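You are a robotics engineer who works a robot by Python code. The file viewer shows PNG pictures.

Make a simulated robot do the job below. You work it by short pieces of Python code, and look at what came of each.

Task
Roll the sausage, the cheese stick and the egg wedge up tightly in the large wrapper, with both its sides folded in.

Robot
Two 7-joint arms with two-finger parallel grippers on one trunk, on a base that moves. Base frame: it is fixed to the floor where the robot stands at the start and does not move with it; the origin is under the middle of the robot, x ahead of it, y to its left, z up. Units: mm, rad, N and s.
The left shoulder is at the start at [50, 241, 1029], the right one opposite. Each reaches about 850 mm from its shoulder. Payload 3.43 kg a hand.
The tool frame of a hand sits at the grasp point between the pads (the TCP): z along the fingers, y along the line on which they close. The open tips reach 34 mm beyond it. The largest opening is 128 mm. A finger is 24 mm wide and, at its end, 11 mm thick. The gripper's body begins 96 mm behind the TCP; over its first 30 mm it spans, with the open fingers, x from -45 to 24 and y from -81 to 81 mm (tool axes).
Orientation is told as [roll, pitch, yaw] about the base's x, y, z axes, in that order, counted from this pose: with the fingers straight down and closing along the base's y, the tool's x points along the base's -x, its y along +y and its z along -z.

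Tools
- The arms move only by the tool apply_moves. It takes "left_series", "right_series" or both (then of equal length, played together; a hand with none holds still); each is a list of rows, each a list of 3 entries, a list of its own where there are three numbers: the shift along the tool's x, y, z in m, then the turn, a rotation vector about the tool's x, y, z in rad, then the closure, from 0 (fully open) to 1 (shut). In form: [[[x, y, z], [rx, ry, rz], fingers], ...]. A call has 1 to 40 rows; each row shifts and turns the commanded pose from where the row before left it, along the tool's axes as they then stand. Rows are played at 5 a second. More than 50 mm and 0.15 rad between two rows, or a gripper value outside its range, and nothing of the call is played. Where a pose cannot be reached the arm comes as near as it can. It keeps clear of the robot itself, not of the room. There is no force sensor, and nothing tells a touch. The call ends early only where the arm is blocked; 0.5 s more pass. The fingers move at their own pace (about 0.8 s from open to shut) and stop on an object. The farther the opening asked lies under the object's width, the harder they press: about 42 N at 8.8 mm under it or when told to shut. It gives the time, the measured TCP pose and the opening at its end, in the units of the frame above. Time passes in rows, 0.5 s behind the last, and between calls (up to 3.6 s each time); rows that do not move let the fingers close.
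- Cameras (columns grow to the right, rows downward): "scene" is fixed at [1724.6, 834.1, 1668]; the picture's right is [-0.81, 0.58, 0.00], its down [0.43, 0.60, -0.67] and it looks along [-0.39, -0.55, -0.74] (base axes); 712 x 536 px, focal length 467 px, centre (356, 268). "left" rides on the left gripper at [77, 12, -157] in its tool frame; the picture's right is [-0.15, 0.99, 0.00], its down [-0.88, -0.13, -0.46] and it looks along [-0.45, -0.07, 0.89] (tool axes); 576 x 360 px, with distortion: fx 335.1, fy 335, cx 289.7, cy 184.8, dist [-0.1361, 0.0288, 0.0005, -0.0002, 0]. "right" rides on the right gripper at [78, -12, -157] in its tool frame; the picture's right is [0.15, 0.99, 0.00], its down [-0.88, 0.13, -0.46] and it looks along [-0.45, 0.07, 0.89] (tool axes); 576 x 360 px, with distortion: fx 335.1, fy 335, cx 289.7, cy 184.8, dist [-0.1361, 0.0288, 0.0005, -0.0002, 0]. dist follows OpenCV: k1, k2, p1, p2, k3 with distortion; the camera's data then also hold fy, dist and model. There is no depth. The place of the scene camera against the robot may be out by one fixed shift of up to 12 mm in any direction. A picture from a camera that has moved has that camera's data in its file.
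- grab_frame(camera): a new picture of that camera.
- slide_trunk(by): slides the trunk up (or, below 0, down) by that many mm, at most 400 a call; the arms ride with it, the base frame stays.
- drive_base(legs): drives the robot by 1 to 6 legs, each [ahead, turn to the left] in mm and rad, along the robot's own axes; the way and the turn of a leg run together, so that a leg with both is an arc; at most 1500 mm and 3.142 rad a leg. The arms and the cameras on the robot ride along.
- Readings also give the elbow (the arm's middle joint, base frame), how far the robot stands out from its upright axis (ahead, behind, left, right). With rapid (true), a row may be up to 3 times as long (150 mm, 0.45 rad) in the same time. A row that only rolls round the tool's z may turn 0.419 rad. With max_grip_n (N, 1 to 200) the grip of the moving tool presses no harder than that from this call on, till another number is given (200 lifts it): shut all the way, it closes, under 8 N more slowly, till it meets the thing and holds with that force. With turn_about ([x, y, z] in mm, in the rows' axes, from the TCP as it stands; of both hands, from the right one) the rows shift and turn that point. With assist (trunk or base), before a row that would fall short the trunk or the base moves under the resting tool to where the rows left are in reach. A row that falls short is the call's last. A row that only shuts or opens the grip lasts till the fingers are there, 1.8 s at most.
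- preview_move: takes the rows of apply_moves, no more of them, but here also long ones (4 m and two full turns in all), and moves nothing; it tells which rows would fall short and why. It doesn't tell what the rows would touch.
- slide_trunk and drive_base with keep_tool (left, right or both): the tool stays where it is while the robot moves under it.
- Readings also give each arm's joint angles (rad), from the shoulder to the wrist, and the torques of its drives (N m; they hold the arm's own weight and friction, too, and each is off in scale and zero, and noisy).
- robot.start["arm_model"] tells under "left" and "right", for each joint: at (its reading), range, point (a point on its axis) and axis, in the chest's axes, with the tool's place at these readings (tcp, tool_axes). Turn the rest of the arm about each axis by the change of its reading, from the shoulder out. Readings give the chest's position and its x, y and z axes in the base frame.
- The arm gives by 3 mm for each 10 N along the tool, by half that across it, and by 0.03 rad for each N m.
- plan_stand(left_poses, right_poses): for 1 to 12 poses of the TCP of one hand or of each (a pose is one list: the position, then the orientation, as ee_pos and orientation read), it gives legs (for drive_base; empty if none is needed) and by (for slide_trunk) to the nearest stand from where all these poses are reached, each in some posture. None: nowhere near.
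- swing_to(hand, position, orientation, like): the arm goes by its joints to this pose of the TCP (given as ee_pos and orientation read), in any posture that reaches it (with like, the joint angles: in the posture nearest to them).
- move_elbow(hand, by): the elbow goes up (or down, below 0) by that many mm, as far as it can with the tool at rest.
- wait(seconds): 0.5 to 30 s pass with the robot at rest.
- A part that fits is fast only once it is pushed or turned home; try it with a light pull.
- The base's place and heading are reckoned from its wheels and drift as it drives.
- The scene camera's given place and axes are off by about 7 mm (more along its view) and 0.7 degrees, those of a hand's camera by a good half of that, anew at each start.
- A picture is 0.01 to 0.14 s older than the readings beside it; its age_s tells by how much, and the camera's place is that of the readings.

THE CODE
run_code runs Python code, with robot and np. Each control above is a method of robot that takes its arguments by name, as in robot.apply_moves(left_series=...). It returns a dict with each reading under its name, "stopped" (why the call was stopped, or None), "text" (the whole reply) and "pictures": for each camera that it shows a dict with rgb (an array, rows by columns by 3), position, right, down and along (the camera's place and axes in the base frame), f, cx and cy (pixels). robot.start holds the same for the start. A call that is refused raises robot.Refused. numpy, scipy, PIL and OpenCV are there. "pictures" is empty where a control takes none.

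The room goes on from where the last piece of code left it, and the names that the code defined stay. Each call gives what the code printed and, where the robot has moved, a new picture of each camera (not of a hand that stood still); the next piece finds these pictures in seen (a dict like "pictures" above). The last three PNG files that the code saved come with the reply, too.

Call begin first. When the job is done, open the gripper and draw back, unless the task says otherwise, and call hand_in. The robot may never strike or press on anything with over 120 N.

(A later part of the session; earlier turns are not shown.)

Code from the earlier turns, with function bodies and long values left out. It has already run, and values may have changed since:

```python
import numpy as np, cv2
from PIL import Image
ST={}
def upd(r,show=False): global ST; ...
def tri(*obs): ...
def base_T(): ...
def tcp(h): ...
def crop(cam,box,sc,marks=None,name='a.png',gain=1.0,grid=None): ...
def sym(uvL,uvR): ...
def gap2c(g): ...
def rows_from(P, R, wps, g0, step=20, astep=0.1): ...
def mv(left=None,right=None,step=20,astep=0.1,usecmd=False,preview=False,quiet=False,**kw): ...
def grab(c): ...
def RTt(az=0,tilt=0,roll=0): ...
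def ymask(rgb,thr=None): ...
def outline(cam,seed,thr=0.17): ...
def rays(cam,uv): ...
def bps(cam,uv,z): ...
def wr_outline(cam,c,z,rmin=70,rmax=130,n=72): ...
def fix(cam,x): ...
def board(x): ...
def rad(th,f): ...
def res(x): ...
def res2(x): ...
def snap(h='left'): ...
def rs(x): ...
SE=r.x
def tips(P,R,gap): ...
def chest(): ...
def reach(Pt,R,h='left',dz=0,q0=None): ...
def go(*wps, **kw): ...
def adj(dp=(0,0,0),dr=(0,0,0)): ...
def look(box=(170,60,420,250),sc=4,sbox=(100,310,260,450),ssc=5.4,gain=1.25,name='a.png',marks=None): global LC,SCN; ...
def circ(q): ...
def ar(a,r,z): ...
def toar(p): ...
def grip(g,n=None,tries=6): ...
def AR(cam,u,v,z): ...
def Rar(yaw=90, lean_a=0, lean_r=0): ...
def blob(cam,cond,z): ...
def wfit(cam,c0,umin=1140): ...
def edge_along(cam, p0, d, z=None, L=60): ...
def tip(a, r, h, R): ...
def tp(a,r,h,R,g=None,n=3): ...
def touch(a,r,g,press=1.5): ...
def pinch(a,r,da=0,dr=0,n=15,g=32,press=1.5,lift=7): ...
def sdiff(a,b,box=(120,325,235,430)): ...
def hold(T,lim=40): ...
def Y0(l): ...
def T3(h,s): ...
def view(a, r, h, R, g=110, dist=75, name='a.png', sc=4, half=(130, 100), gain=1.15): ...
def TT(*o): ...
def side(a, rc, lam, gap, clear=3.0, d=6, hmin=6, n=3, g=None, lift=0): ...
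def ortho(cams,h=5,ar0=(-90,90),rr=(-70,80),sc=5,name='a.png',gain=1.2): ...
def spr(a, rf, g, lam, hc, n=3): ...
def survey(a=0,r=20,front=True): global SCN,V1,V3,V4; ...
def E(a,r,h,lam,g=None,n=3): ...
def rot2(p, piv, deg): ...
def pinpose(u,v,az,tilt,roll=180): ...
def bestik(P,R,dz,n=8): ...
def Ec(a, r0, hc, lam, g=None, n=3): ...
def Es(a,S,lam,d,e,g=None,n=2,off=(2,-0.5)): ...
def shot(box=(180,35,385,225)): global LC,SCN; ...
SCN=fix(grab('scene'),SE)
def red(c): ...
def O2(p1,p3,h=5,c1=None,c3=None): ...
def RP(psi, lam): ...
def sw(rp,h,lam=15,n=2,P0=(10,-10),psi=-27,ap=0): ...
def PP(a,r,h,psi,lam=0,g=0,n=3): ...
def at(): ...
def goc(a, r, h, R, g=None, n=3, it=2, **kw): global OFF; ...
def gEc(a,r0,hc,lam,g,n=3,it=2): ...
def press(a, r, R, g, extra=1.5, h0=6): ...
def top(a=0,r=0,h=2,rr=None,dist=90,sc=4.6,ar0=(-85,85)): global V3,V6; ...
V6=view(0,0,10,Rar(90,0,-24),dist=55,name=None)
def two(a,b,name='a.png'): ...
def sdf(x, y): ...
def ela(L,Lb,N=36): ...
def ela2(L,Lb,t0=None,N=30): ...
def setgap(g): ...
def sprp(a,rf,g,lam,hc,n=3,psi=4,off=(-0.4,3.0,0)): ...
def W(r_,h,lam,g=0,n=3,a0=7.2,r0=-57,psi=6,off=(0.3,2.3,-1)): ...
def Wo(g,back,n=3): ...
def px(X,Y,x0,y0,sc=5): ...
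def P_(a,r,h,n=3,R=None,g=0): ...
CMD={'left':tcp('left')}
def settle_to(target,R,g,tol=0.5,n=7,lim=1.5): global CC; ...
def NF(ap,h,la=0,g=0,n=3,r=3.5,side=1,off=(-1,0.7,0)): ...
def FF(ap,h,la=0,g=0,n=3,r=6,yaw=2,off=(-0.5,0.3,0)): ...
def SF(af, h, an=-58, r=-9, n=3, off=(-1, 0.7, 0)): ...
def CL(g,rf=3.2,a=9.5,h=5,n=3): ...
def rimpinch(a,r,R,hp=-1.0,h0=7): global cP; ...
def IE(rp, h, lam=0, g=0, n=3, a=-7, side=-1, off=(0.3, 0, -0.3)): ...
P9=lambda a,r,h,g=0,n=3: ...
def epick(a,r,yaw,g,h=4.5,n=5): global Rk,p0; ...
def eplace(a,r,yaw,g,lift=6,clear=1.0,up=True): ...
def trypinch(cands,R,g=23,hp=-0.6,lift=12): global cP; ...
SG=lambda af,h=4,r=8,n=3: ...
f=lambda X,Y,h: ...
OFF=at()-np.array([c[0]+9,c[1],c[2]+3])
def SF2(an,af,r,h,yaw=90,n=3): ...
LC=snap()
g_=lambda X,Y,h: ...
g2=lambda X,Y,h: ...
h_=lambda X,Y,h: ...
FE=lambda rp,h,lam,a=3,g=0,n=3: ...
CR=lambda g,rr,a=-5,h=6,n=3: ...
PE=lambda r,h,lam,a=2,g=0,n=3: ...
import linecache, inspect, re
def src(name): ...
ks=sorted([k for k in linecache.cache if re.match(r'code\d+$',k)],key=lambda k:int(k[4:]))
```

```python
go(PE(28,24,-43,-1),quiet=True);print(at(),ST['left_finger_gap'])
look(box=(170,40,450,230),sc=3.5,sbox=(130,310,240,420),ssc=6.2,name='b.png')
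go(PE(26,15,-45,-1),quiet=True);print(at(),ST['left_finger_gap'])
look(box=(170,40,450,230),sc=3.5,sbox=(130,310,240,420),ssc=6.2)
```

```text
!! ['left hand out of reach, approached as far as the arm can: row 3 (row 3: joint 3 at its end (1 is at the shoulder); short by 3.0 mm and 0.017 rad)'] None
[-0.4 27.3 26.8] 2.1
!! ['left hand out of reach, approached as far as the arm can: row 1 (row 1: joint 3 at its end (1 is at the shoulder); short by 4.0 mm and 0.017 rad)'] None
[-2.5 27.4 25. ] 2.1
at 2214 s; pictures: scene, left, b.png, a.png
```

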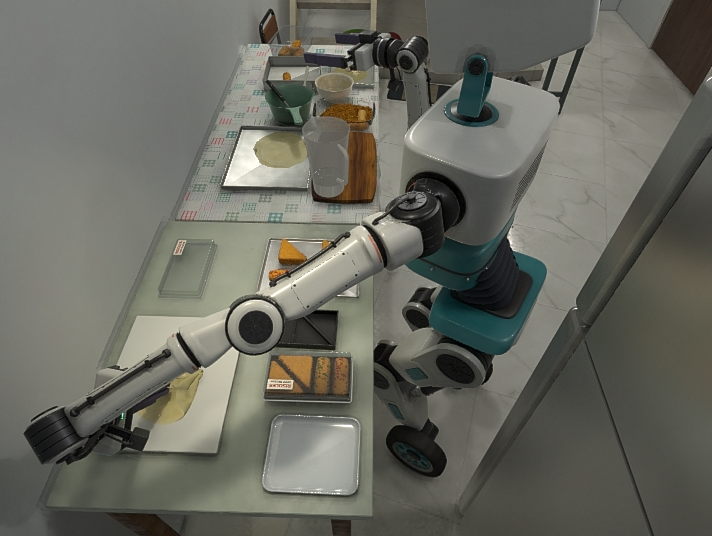

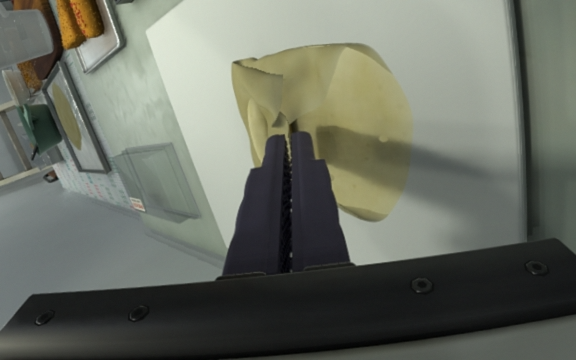

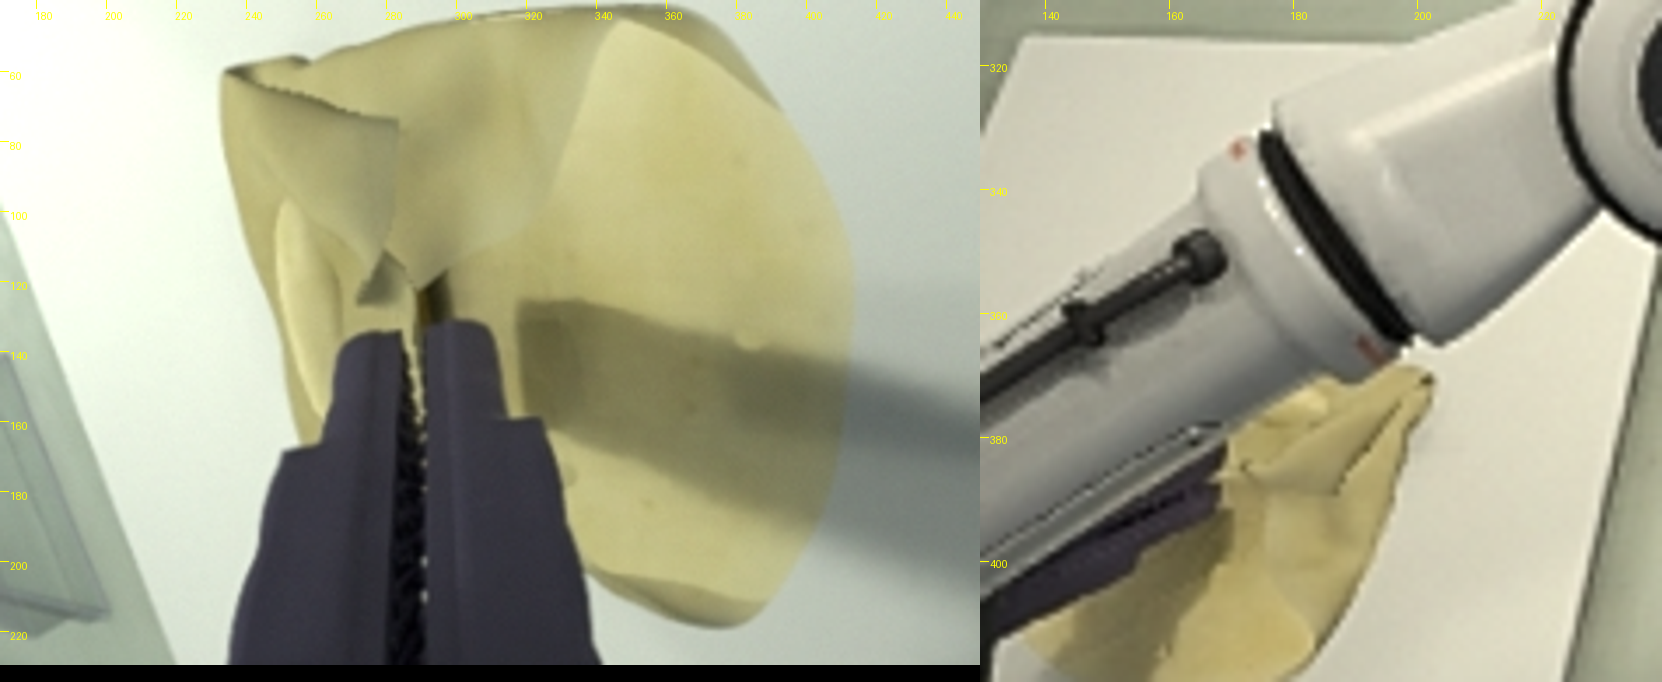

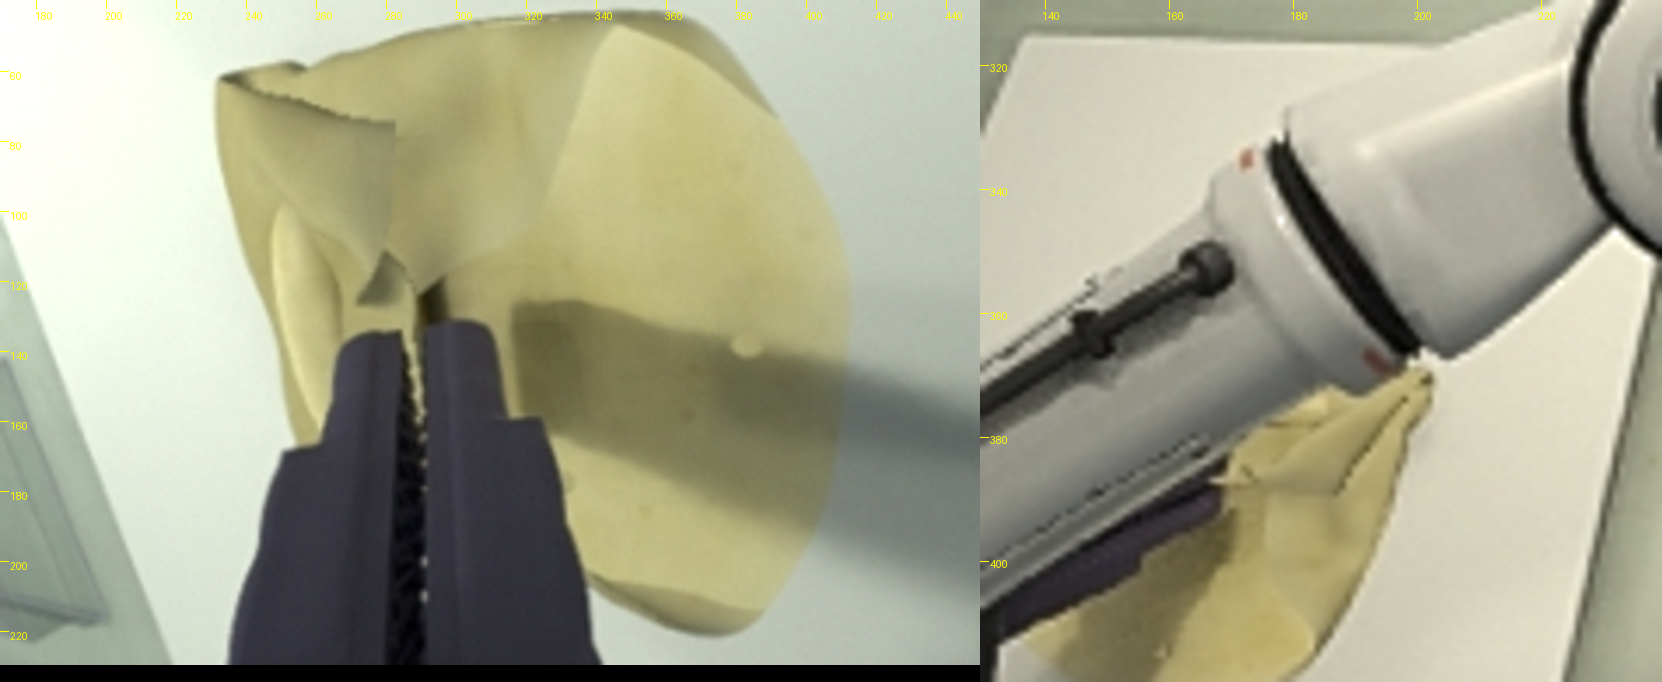

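```python
for n in ['mv','tcp','tip','rows_to','snap','proj','crop']:
    s=src(n)
    print(s[0] if s else None, '\n', s[1] if s else '')
print(CMD['left'], tcp('left'))
print({k:v for k,v in ST.items() if 'left' in k})
print([ (j['range']) for j in robot.start['arm_model']['left']['joints']] if 'joints' in robot.start['arm_model']['left'] else robot.start['arm_model']['left'])
```

```text
code11 
 def mv(left=None,right=None,step=20,astep=0.1,usecmd=False,preview=False,quiet=False,**kw):
    ser={};end={}
    for h,w in(('left',left),('right',right)):
        if w is None: continue
        P,R=CMD[h] if (usecmd and h in CMD) else tcp(h)
        ser[h],end[h]=rows_from(P,R,w,GR[h],step,astep)
    n=max(len(v) for v in ser.values())
    for h in ser: ser[h]+=[[[0,0,0],[0,0,0],end[h][2]]]*(n-len(ser[h]))
    if preview:
        r=robot.preview_move(**{h+'_series':v[:40] for h,v in ser.items()});print(n,r['text']);return r
    for i in range(0,n,40):
        r=upd(robot.apply_moves(**{h+'_series':v[i:i+40] for h,v in ser.items()},**kw))
        bad=[l for l in r['text'].split('\n') if 'reach' in l or 'block' in l or 'short' in l]
        if bad or r['stopped']:
            print('!!',bad,r['stopped'])
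            for h in ser: CMD[h]=tcp(h)
            break
    else:
        for h in ser: CMD[h]=end[h][:2]
    for h in ser:
        GR[h]=end[h][2]
        P,R=tcp(h)
        if not quiet: print(h,'T',B2T(P),'err',B2T(P-end[h][0]),'aerr',B2T(Rot.from_matrix(R@end[h][1].T).as_rotvec()*57.3),'gap',ST[h+'_finger_gap'],'q',np.array(ST[h+'_joint angles']),'cz',ST['chest position'][2])
    return r

code10 
 def tcp(h): return np.array(ST[h+'_ee_pos']),ori2R(ST[h+'_orientation'])

code49 
 def tip(a,r,h,R):
    # TCP (table frame) for the fingertip centre at height h above the board
    return ar(a,r,793.2+h)-34*B2T(R[:,2])

None 
 
code24 
 def snap(h='left'):
    c=dict(grab(h));c['tcp']=tcp(h)
    return fix(c,HE) if h=='left' else c

code2 
 def proj(cam,P):
    P=np.atleast_2d(np.array(P,float))-cam['position']
    c=np.stack([P@cam['right'],P@cam['down'],P@cam['along']],1)
    x=c[:,0]/c[:,2];y=c[:,1]/c[:,2]
    if 'dist' in cam:
        k1,k2,p1,p2,k3=cam['dist'];r2=x*x+y*y;f=1+k1*r2+k2*r2*r2
        x,y=x*f+2*p1*x*y+p2*(r2+2*x*x),y*f+p1*(r2+2*y*y)+2*p2*x*y
    return np.stack([cam['cx']+cam['f']*x,cam['cy']+cam.get('fy',cam['f'])*y],1)

code10 
 def crop(cam,box,sc,marks=None,name='a.png',gain=1.0,grid=None):
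    x0,y0,x1,y1=box
    a=np.clip(cam['rgb'][y0:y1,x0:x1].astype(float)*gain,0,255).astype(np.uint8)
    I=Image.fromarray(a).resize((int((x1-x0)*sc),int((y1-y0)*sc)),Image.BICUBIC)
    d=ImageDraw.Draw(I)
    if marks is not None:
        for u,v in proj(cam,marks):
            X=(u-x0+0.5)*sc;Y=(v-y0+0.5)*sc;d.ellipse([X-3,Y-3,X+3,Y+3],outline='red')
    if grid:
        for u in range((x0//grid+1)*grid,x1,grid): d.line([((u-x0+.5)*sc,0),((u-x0+.5)*sc,8)],fill='yellow');d.text(((u-x0)*sc,10),str(u),fill='yellow')
        for v in range((y0//grid+1)*grid,y1,grid): d.line([(0,(v-y0+.5)*sc),(8,(v-y0+.5)*sc)],fill='yellow');d.text((10,(v-y0)*sc),str(v),fill='yellow')
    if name: I.save(name)
    return I

(array([1788.8,  268.5,  843.5]), array([[-0.65,  0.56, -0.51],
       [ 0.76,  0.49, -0.43],
       [ 0.  , -0.67, -0.74]])) (array([1788.8,  268.5,  843.5]), array([[-0.65,  0.56, -0.51],
       [ 0.76,  0.49, -0.43],
       [ 0.  , -0.67, -0.74]]))
{'left_ee_pos': [1788.8, 268.5, 843.5], 'left_orientation': [-0.733, 0.003, -0.862], 'left_finger_gap': 2.1, 'left_joint angles': [1.316, 1.091, 2.562, 0.094, -1.815, -1.923, -0.768], 'left_joint torques': [7.32, 3.5, 0.06, -3.29, 0.51, -0.43, -0.04], 'left_elbow': [1611.0, 400.8, 1061.1], 'trunk travel left (down, up)': [-280.0, 121.0], 'left hand out of reach, approached as far as the arm can': 'row 1 (row 1: joint 3 at its end (1 is at the shoulder); short by 4.0 mm and 0.017 rad)', "left joints allow a turn about the tool's z of": [2.269, -3.84], 'stopped in row 6 (left hand)': 'the arm was blocked; the commanded pose is now the measured one'}
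{'at': [1.79996, 0.81332, -1.32191, 1.33308, 1.6352, -2.0101, 0.55571], 'range': [[-1.15192, 2.96706], [-0.40143, 2.56563], [-2.56563, 2.56563], [0.03491, 2.51327], [-2.86234, 2.86234], [-2.00713, 2.00713], [-3.00197, 3.00197]], 'point': [[50.0, 176.7, 0.0], [50.0, 241.1, 0.0], [112.2, 308.7, 14.5], [270.0, 453.1, 56.4], [354.0, 424.6, 98.3], [511.0, 327.5, 185.1], [511.0, 327.5, 130.1]], 'axis': [[0.0, -1.0, 0.0], [-0.2271, 0.0, 0.9739], [-0.6691, -0.7266, -0.156], [0.3944, -0.1692, -0.9032], [-0.7697, 0.4761, -0.4253], [-0.5263, -0.8503, 0.0007], [0.0004, 0.0006, 1.0]], 'slides': [False, False, False, False, False, False, False], 'tcp': [510.9, 327.4, -50.9], 'tool_axes': [[-1.0, -0.0015, 0.0004], [-0.0015, 1.0, -0.0006], [-0.0004, -0.0006, -1.0]]}
at 2214 s; pictures: none, as the robot has not moved
```

```python
go(PE(27,23,-37,-2),quiet=True);print(at(),ST['left_finger_gap'],ST['left_joint angles'],ST['left_elbow'])
go(PE(25,15,-35,-2),quiet=True);print(at(),ST['left_finger_gap'],ST['left_joint angles'],ST['left_elbow'])
look(box=(170,40,450,230),sc=3.5,sbox=(130,310,240,420),ssc=6.2)
```

```text
[-1.3 28.1 21.7] 2.1 [1.693, 0.937, 2.32, 0.552, -1.998, -1.777, -0.976] [1610.9, 349.0, 1115.5]
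[-1.9 26.7 15.7] 2.1 [1.74, 0.881, 2.269, 0.665, -2.007, -1.714, -1.028] [1602.1, 331.8, 1126.1]
at 2216 s; pictures: scene, left, a.png
```

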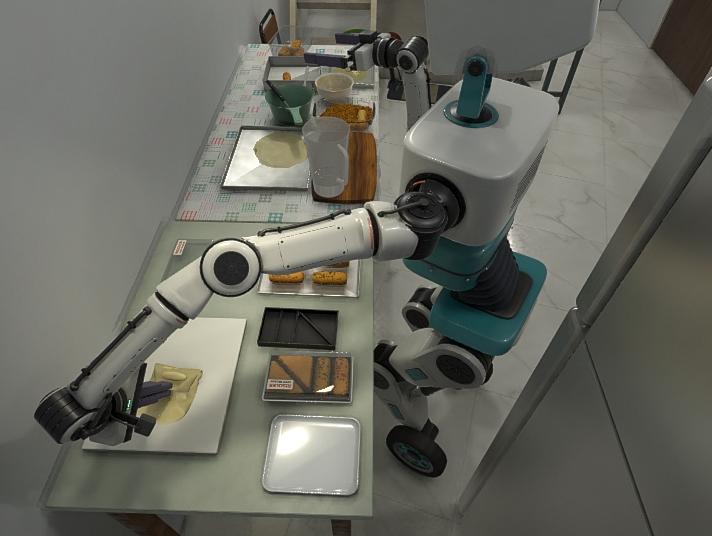

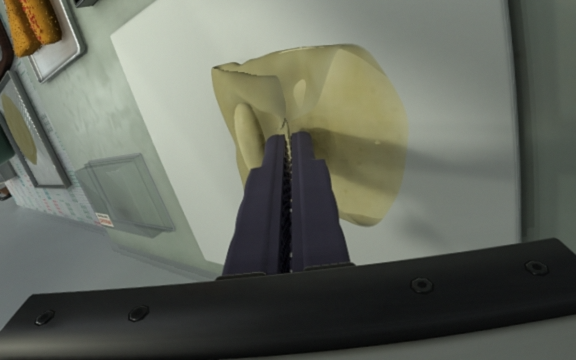

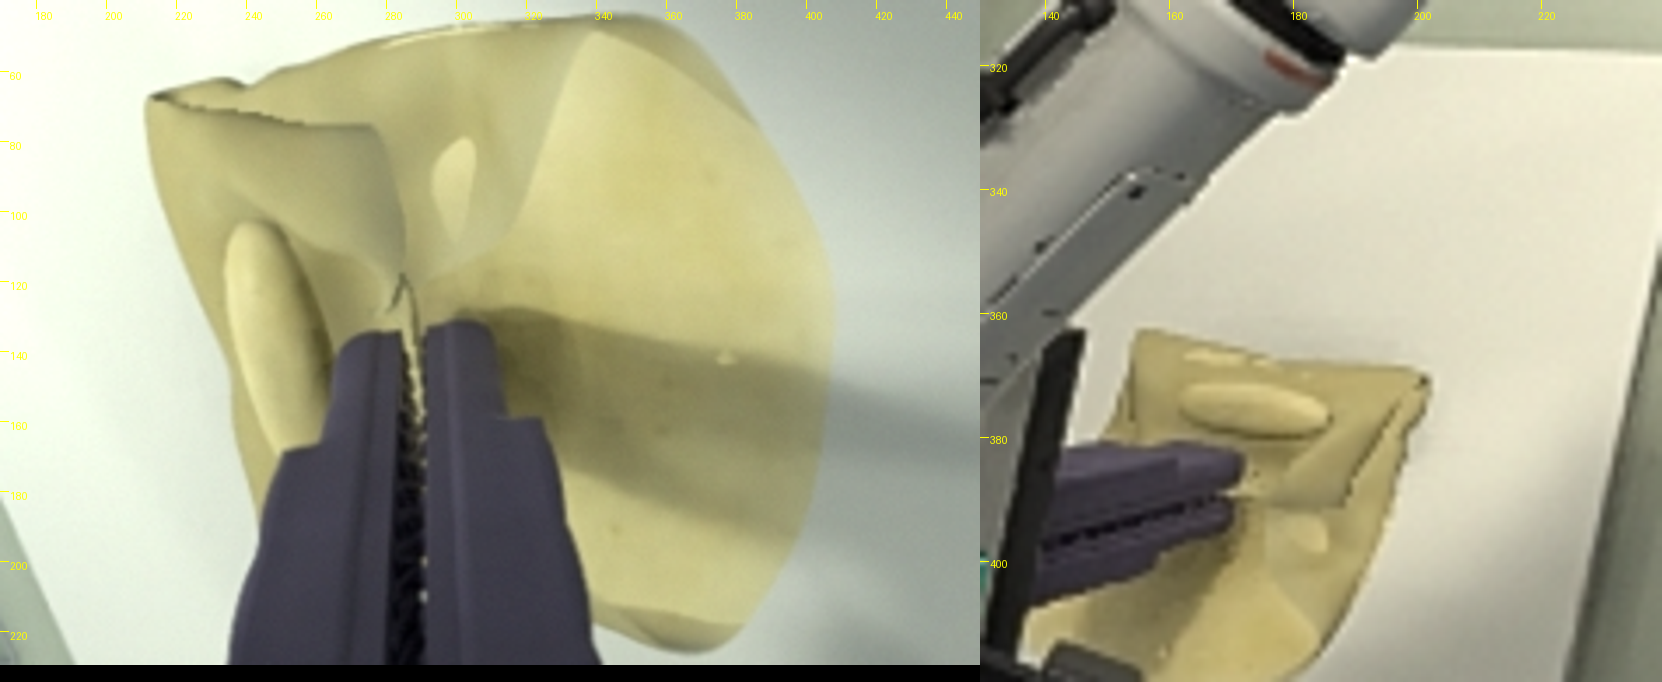

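```python
go(PE(23.5,11,-35,-2),quiet=True);print(at(),ST['left_finger_gap'])
go(PE(23.5,12,-35,-2,g=7),PE(23.5,12,-35,-2,g=7),quiet=True);print(at(),ST['left_finger_gap'])
look(box=(170,40,450,230),sc=3.5,sbox=(130,310,240,420),ssc=6.2,name='b.png')
go(PE(33,13,-33,-2,g=7),PE(44,15,-30,-2,g=7),quiet=True);print(at(),ST['left_finger_gap'])
look(box=(170,40,450,230),sc=3.5,sbox=(130,310,240,420),ssc=6.2)
```

```text
[-2.4 25.  10.3] 2.1
[-1.5 23.8 12.3] 7.4
[-2.6 46.  13.4] 7.4
at 2220 s; pictures: scene, left, b.png, a.png
```

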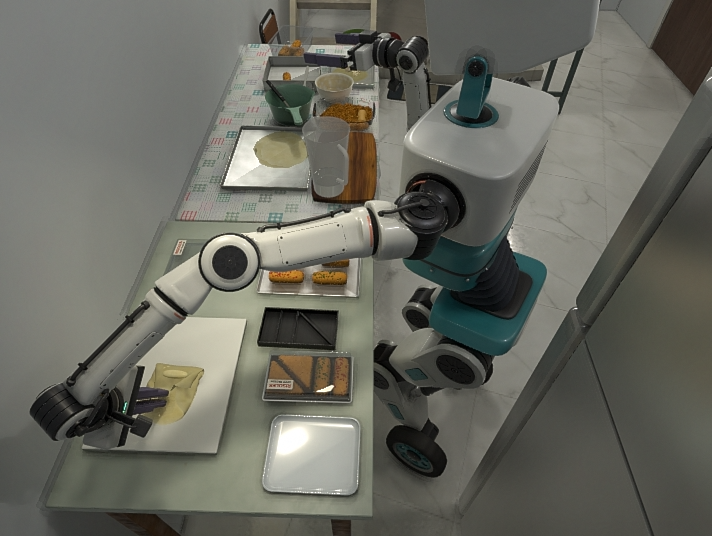

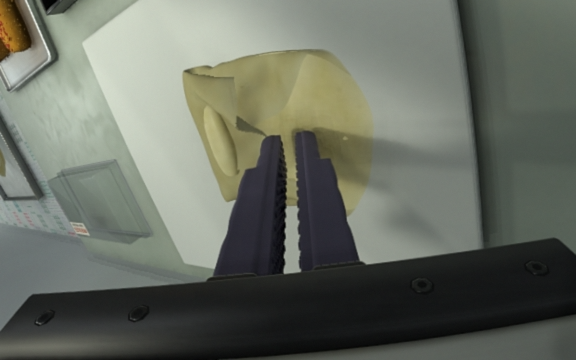

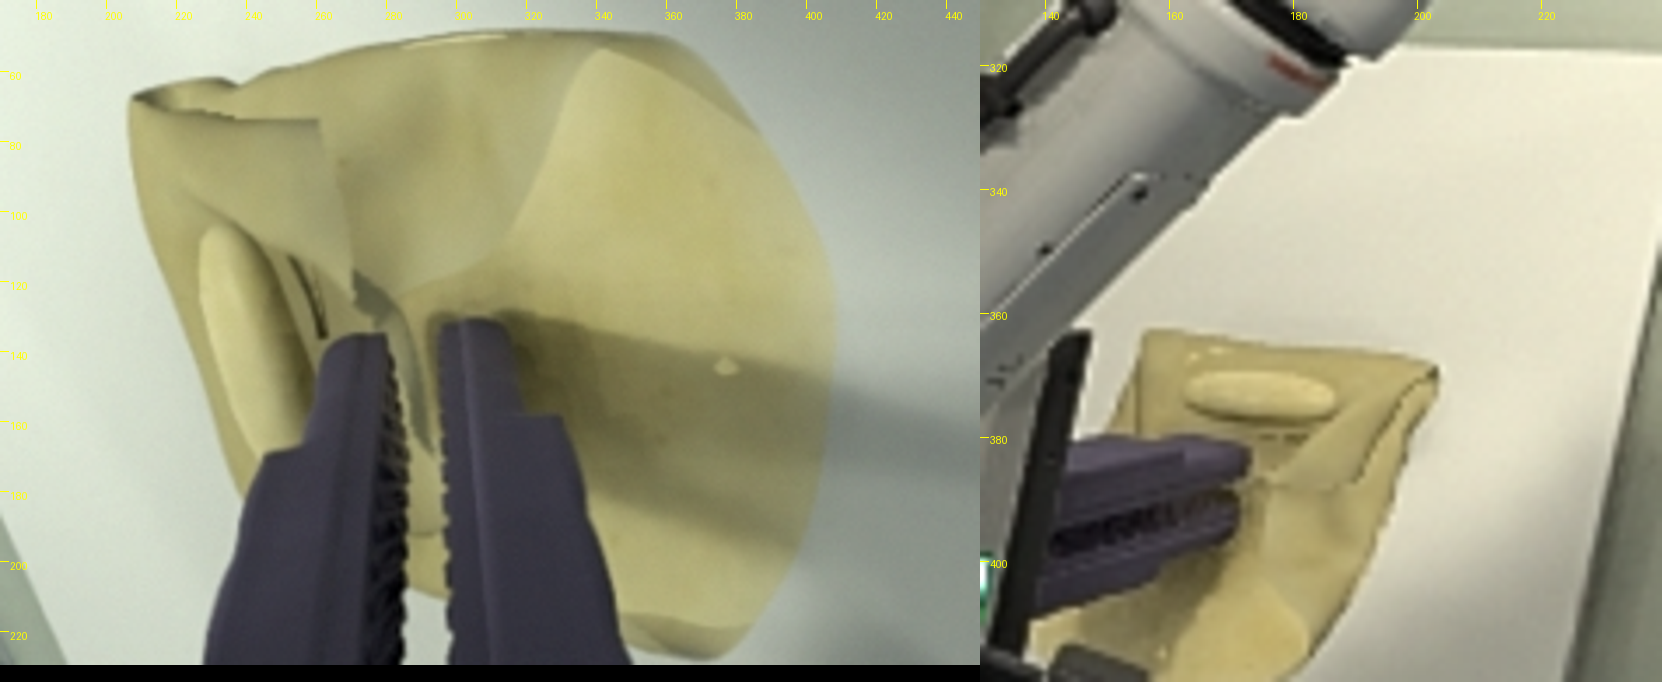

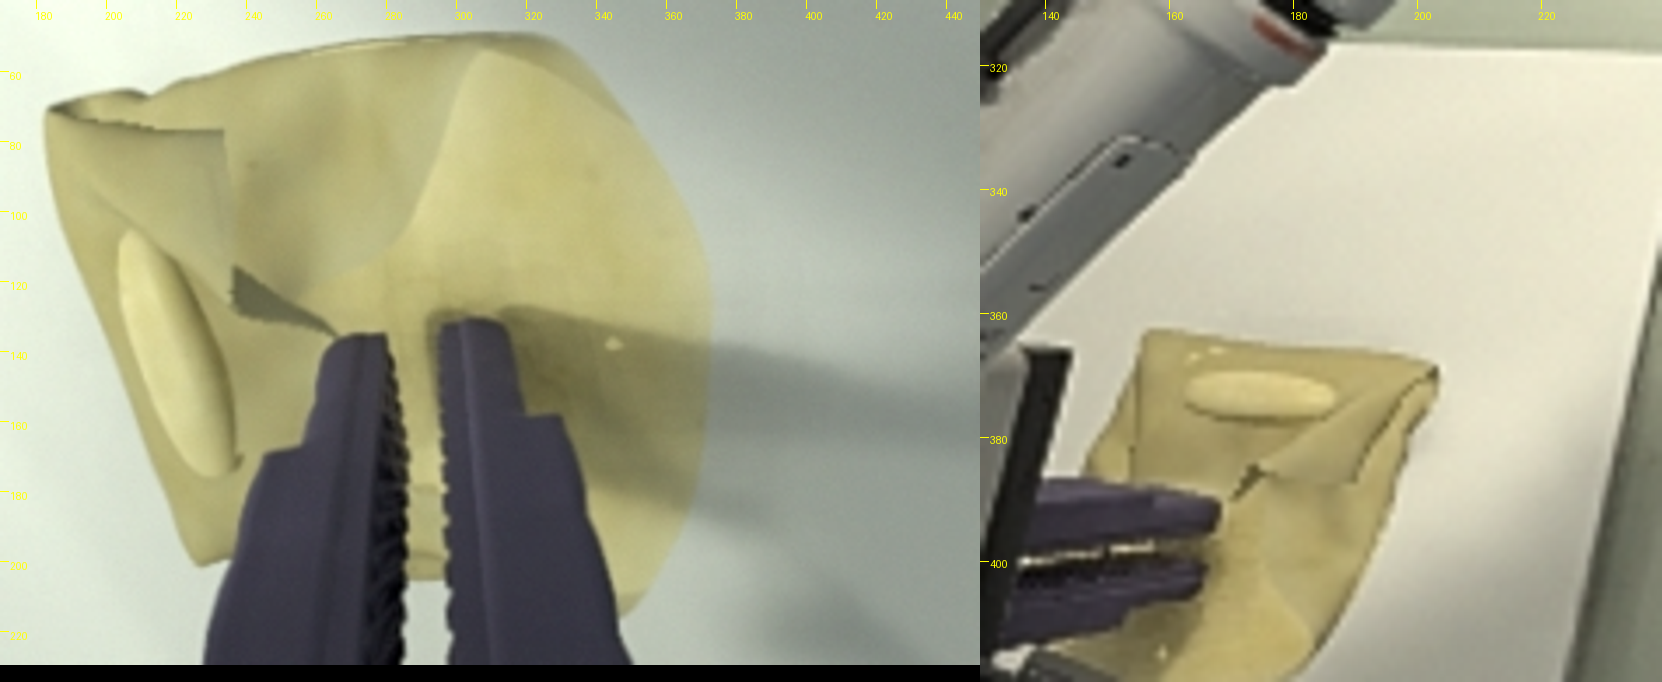

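```python
go(PE(56,22,-25,-2,g=7),PE(56,60,-10,-2,g=7),quiet=True)
go(tp(0,20,95,Y0(0),110,4),quiet=True)
go(tp(0,10,95,Rar(90,0,0),110,4),quiet=True,astep=0.14)
top(a=-5,r=10,h=12,rr=(-60,110),sc=5,ar0=(-80,70))
print(ST['left_elbow'])
crop(V6,(150,40,430,270),4,name='b.png',gain=1.2,grid=20)
SCN=fix(grab('scene'),SE);crop(SCN,(120,340,230,440),8,name='c.png',gain=1.15,grid=20)
```

```text
[1440.8, 155.3, 1197.9]
at 2227 s; pictures: scene, left, a.png, b.png, c.png
```

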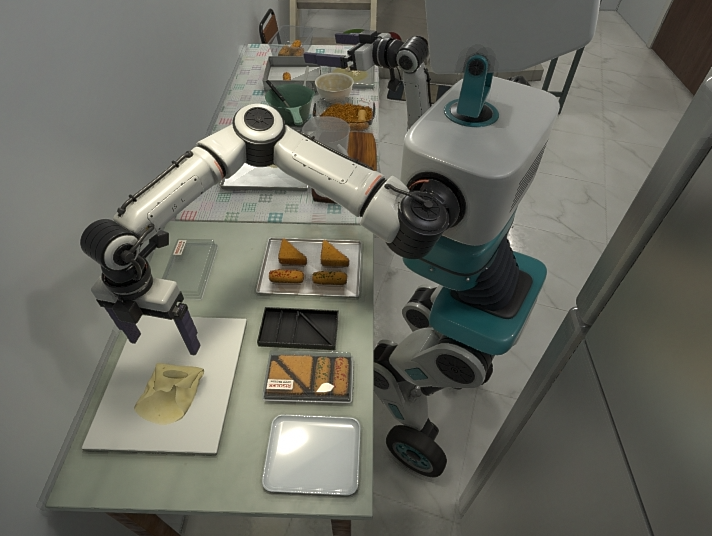

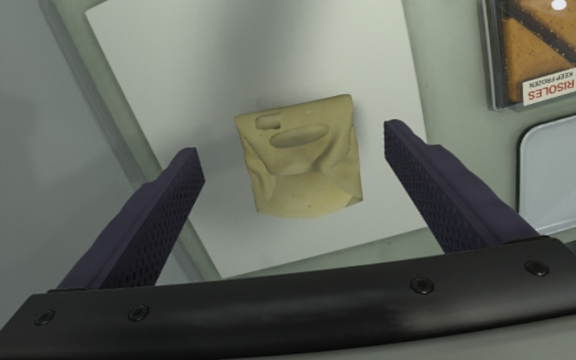

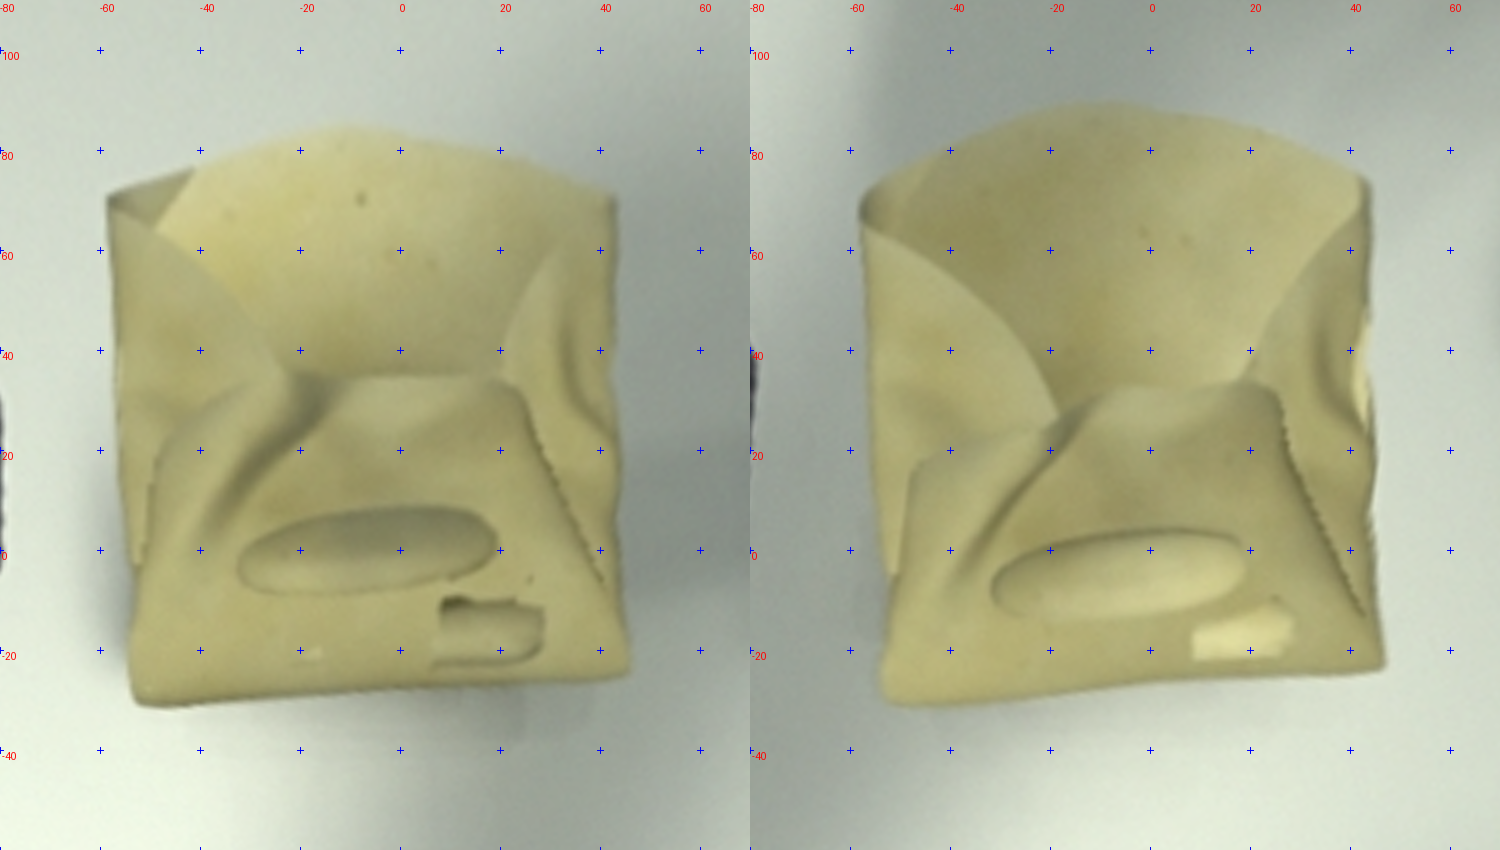

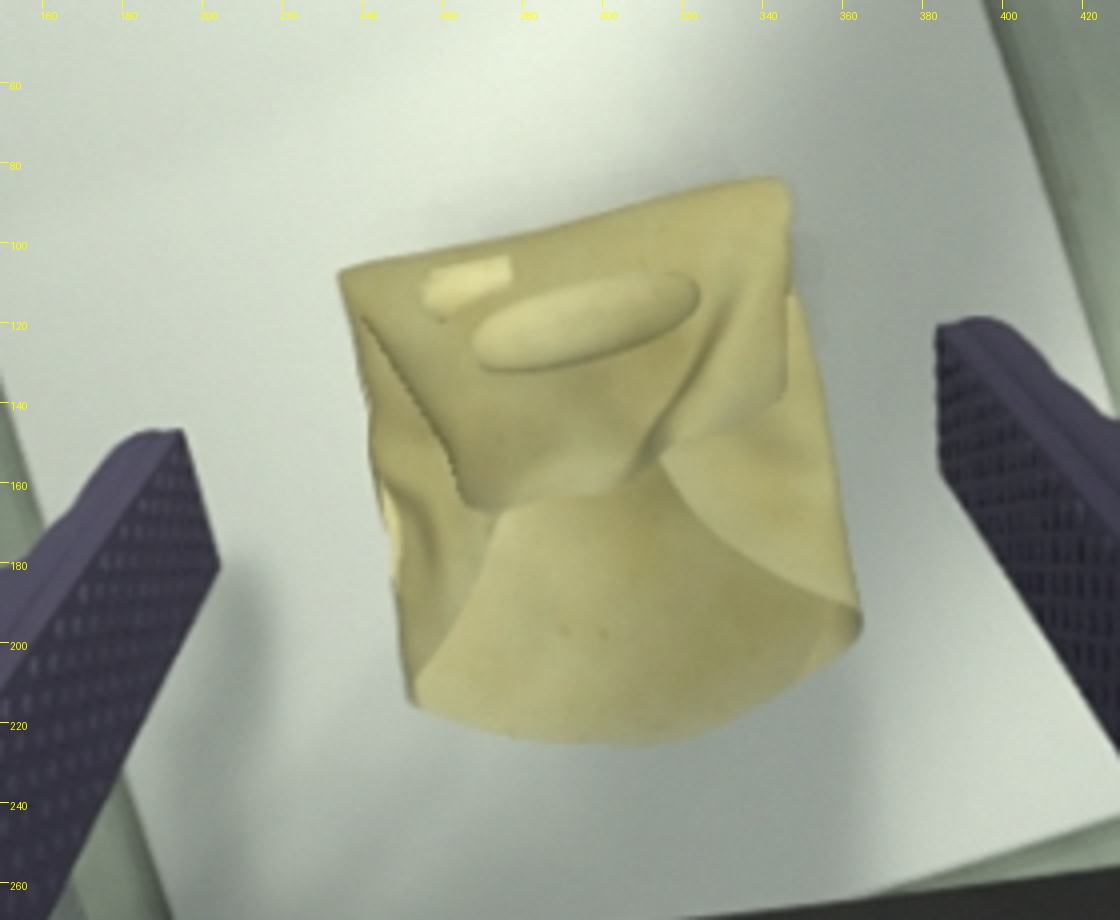

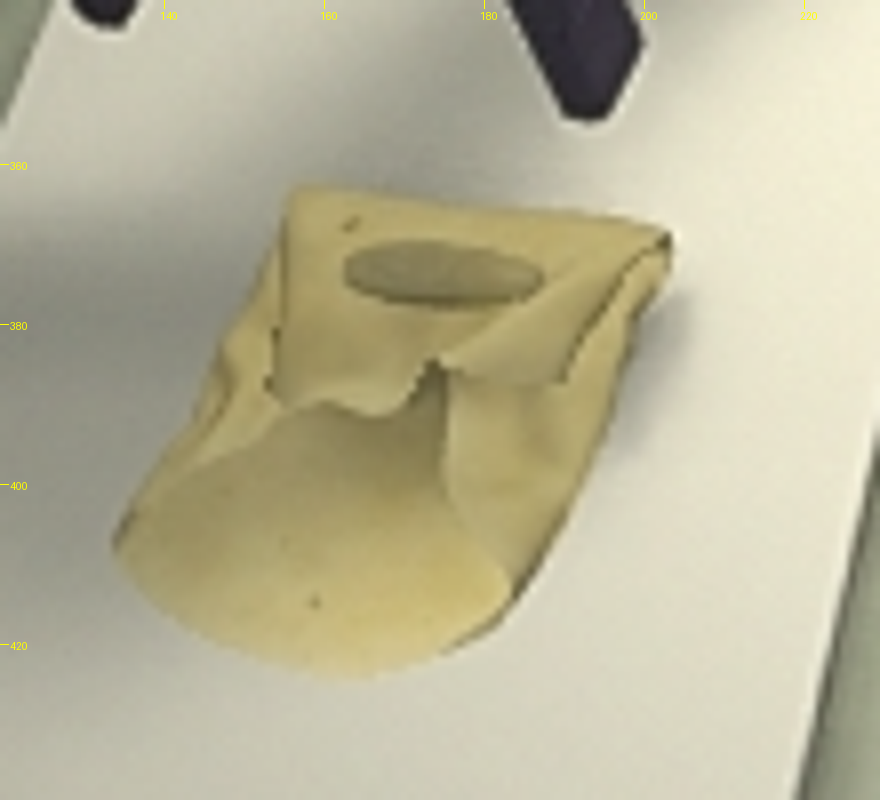

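```python
V1=view(-5,0,15,Rar(90,0,-42),dist=70,name='a.png',sc=5,half=(110,80))
V2=view(-5,0,15,Rar(90,0,10),dist=70,name=None)
V4=view(-5,0,15,Rar(90,0,40),dist=70,name='b.png',sc=5,half=(110,80))
print(ST['left_elbow'])
```

```text
[1322.6, 182.7, 912.8]
at 2234 s; pictures: scene, left, a.png, b.png
```

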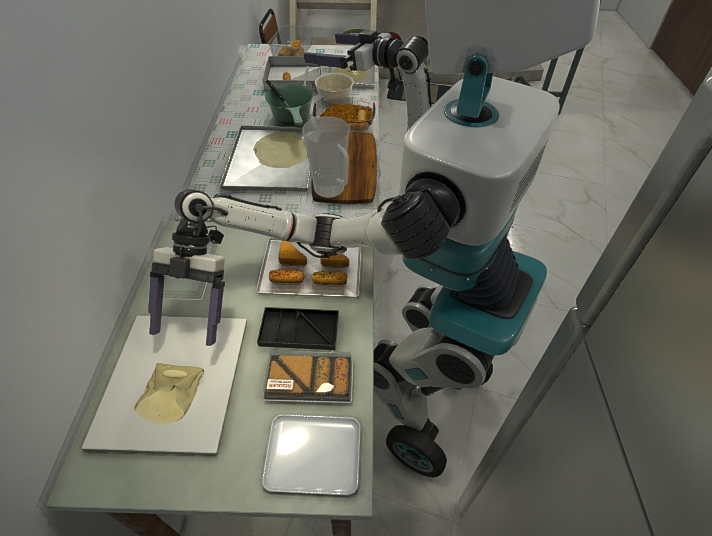

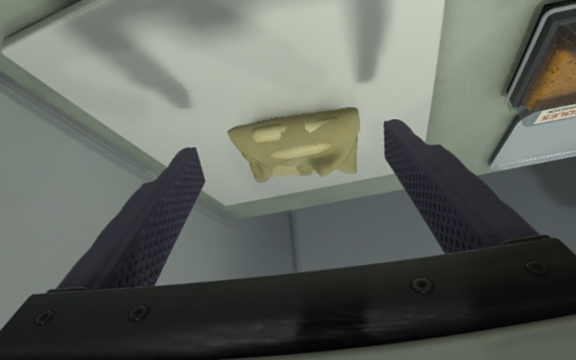

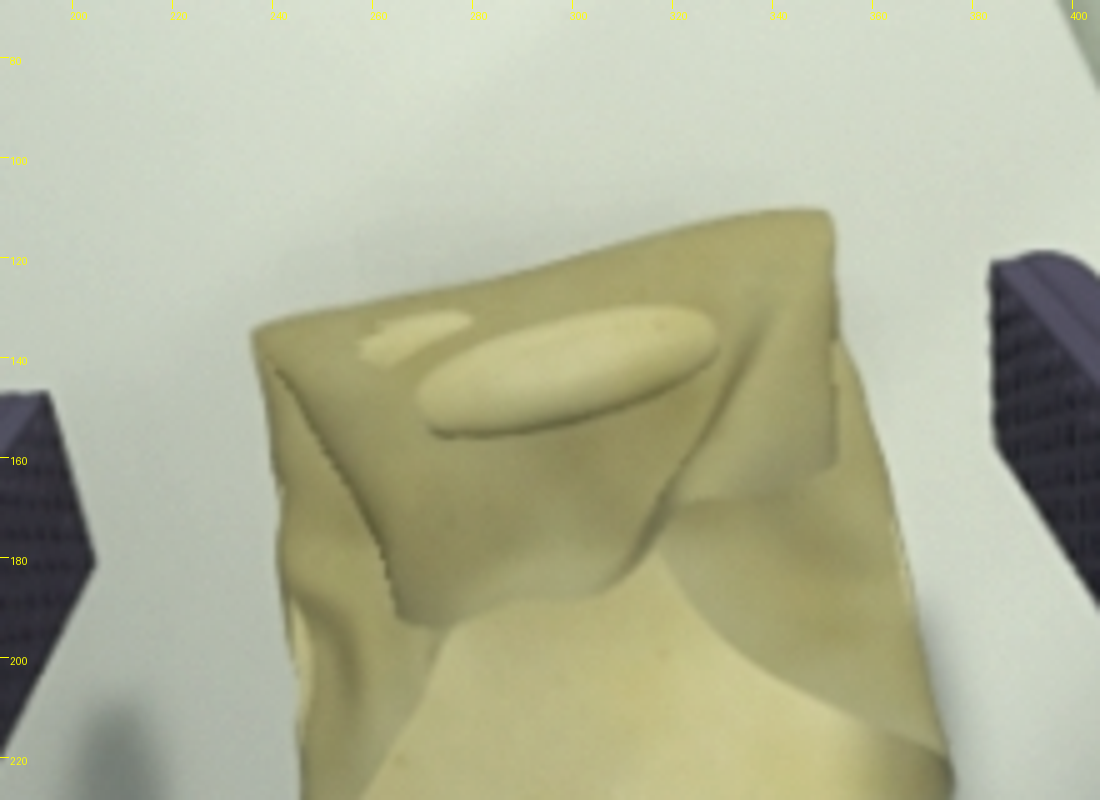

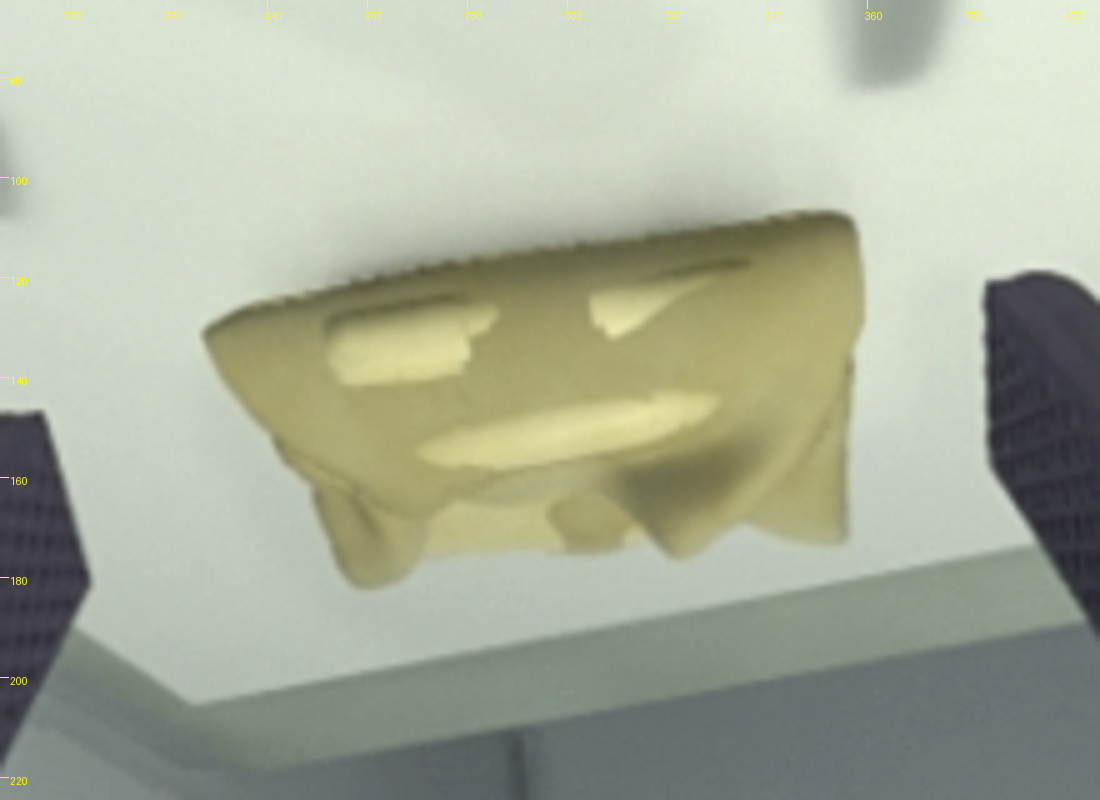

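```python
go(tp(0,0,100,Rar(90,0,0),110,4),quiet=True,astep=0.14);print(ST['left_elbow'])
if ST['left_elbow'][2]<1100:
    upd(robot.move_elbow(hand='left',by=150));CMD['left']=tcp('left');print(ST['left_elbow'])
go(tp(0,50,95,Y0(0),110,4),quiet=True,astep=0.14)
go(tp(-8,70,55,Y0(0),110,4),quiet=True);print(ST['left_elbow'],ST['left_joint angles'])
look(box=(130,0,430,220),sc=3.3)
ortho([LC],h=1.5,rr=(0,120),ar0=(-70,60),sc=6,name='b.png')
```

```text
[1474.5, 165.0, 1069.0]
[1464.8, 175.0, 1222.2]
[1528.9, 230.2, 1224.5] [2.039, 0.415, 1.998, 1.281, -2.211, -1.168, -1.094]
at 2240 s; pictures: scene, left, a.png, b.png
```

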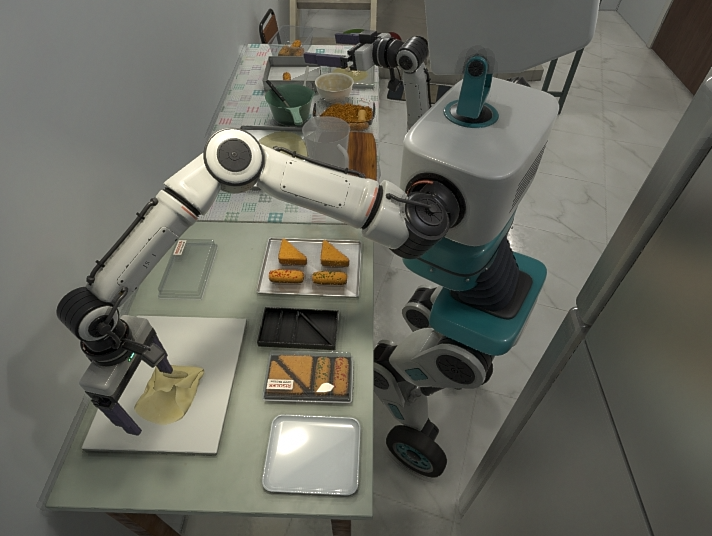

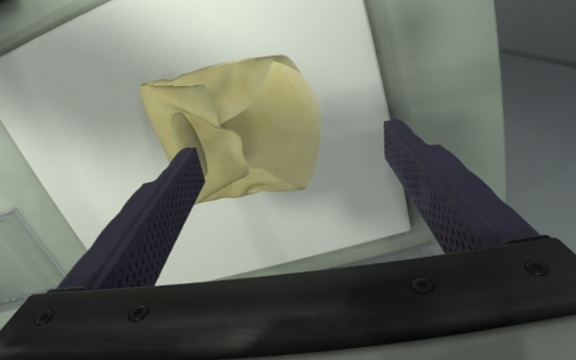

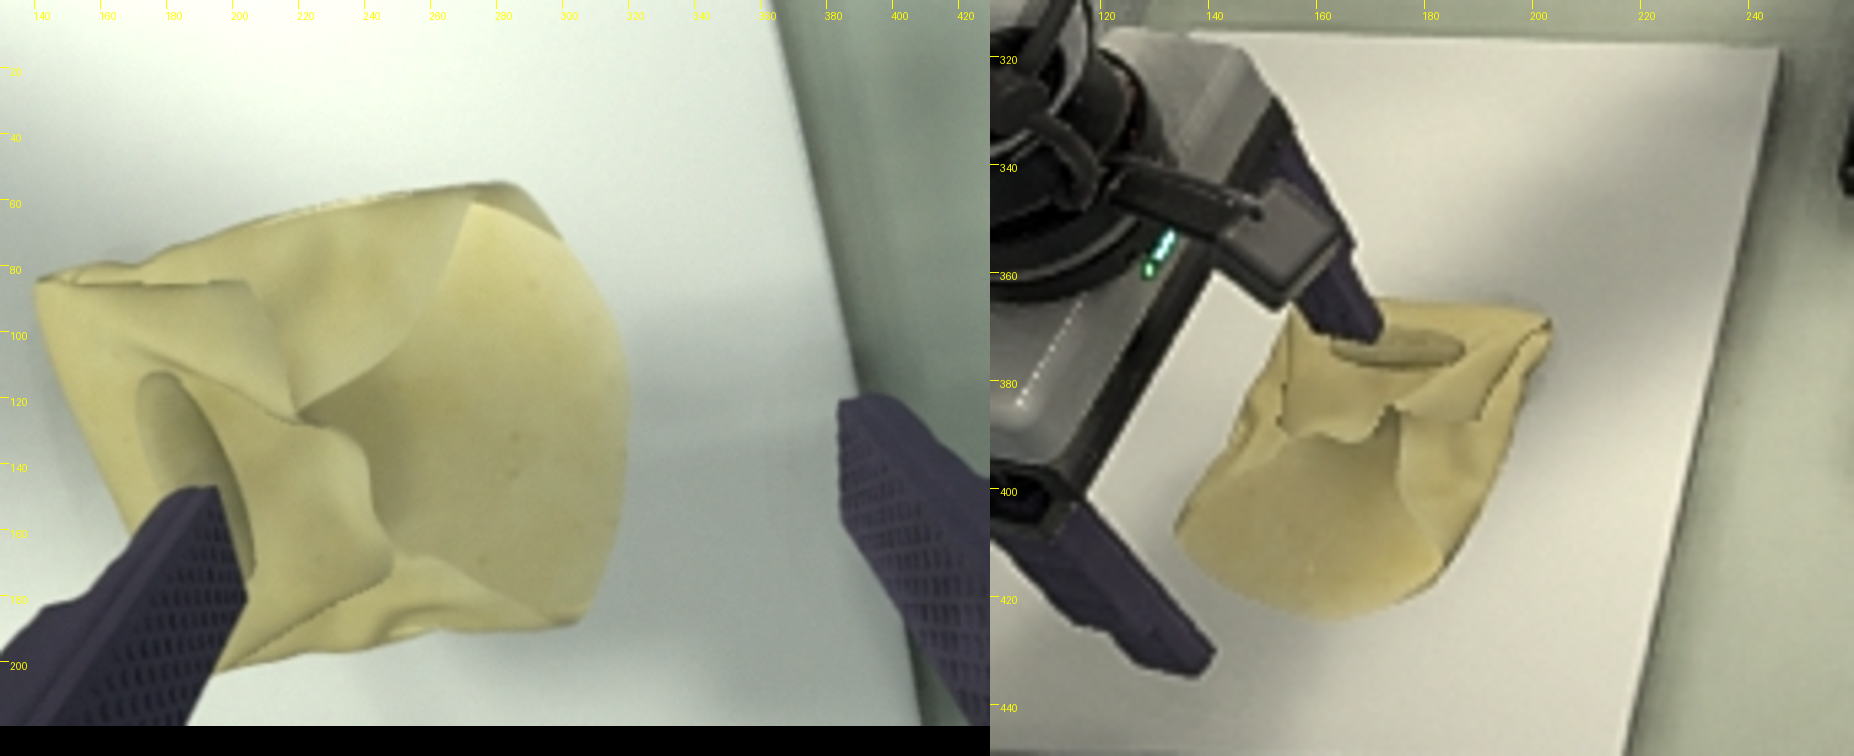

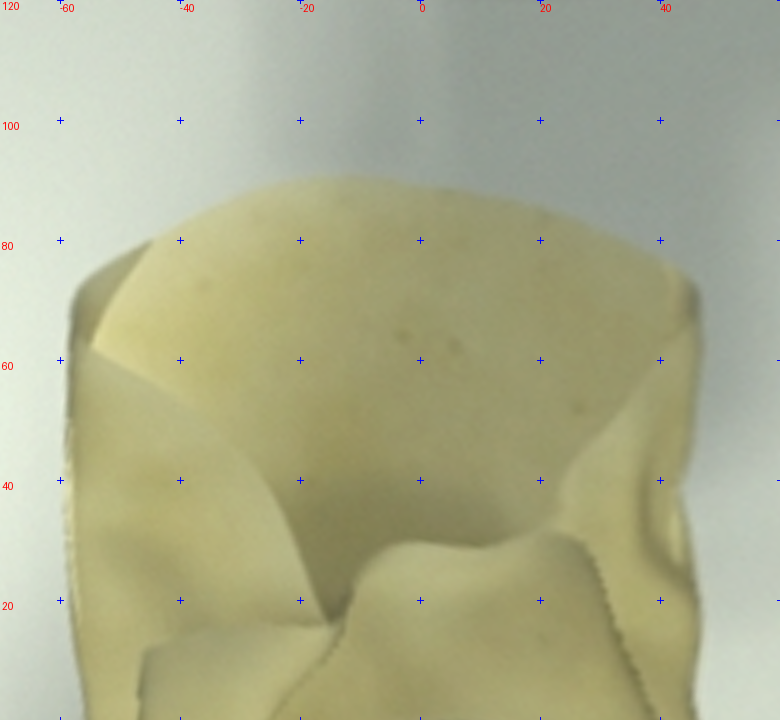

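```python
go(tp(-8,84,40,Y0(0),24,4),quiet=True);setgap(23)
goc(-8,85,20,Y0(0),23,n=3,it=1)
goc(-8,85.5,5,Y0(0),23,n=4,it=2)
c=np.array([-8,85.5,5])-OFF;oz=OFF[2];z=1.0-oz
go(tp(c[0],c[1],z,Y0(0),23,2),quiet=True);print(at())
look(box=(150,40,430,230),sc=3.5,sbox=(120,340,230,450),ssc=6.2,name='b.png')
go(tp(c[0],c[1]-3,z,Y0(0),12,3),tp(c[0],c[1]-6,z,Y0(0),0,3),tp(c[0],c[1]-6,z,Y0(0),0,3),quiet=True,max_grip_n=12);print(at(),ST['left_finger_gap'])
go(tp(c[0],c[1]-9,z+14,Y0(0),0,3),quiet=True);print(at(),ST['left_finger_gap'],OFF)
look(box=(130,40,410,230),sc=3.5,sbox=(120,340,230,450),ssc=6.2)
```

```text
gap set 23.0
at [-7.9 87.5 19. ] off [ 1.5  0.2 -0.1] gap 23.0
at [-7.3 87.4  6.6] off [0.9 1.2 1.1] gap 23.0
[-7.8 84.9  0.6]
[-8.1 79.   0.5] 0.0
[-8.8 75.1 15.1] 0.0 [0.9 1.2 1.1]
at 2249 s; pictures: scene, left, b.png, a.png
```

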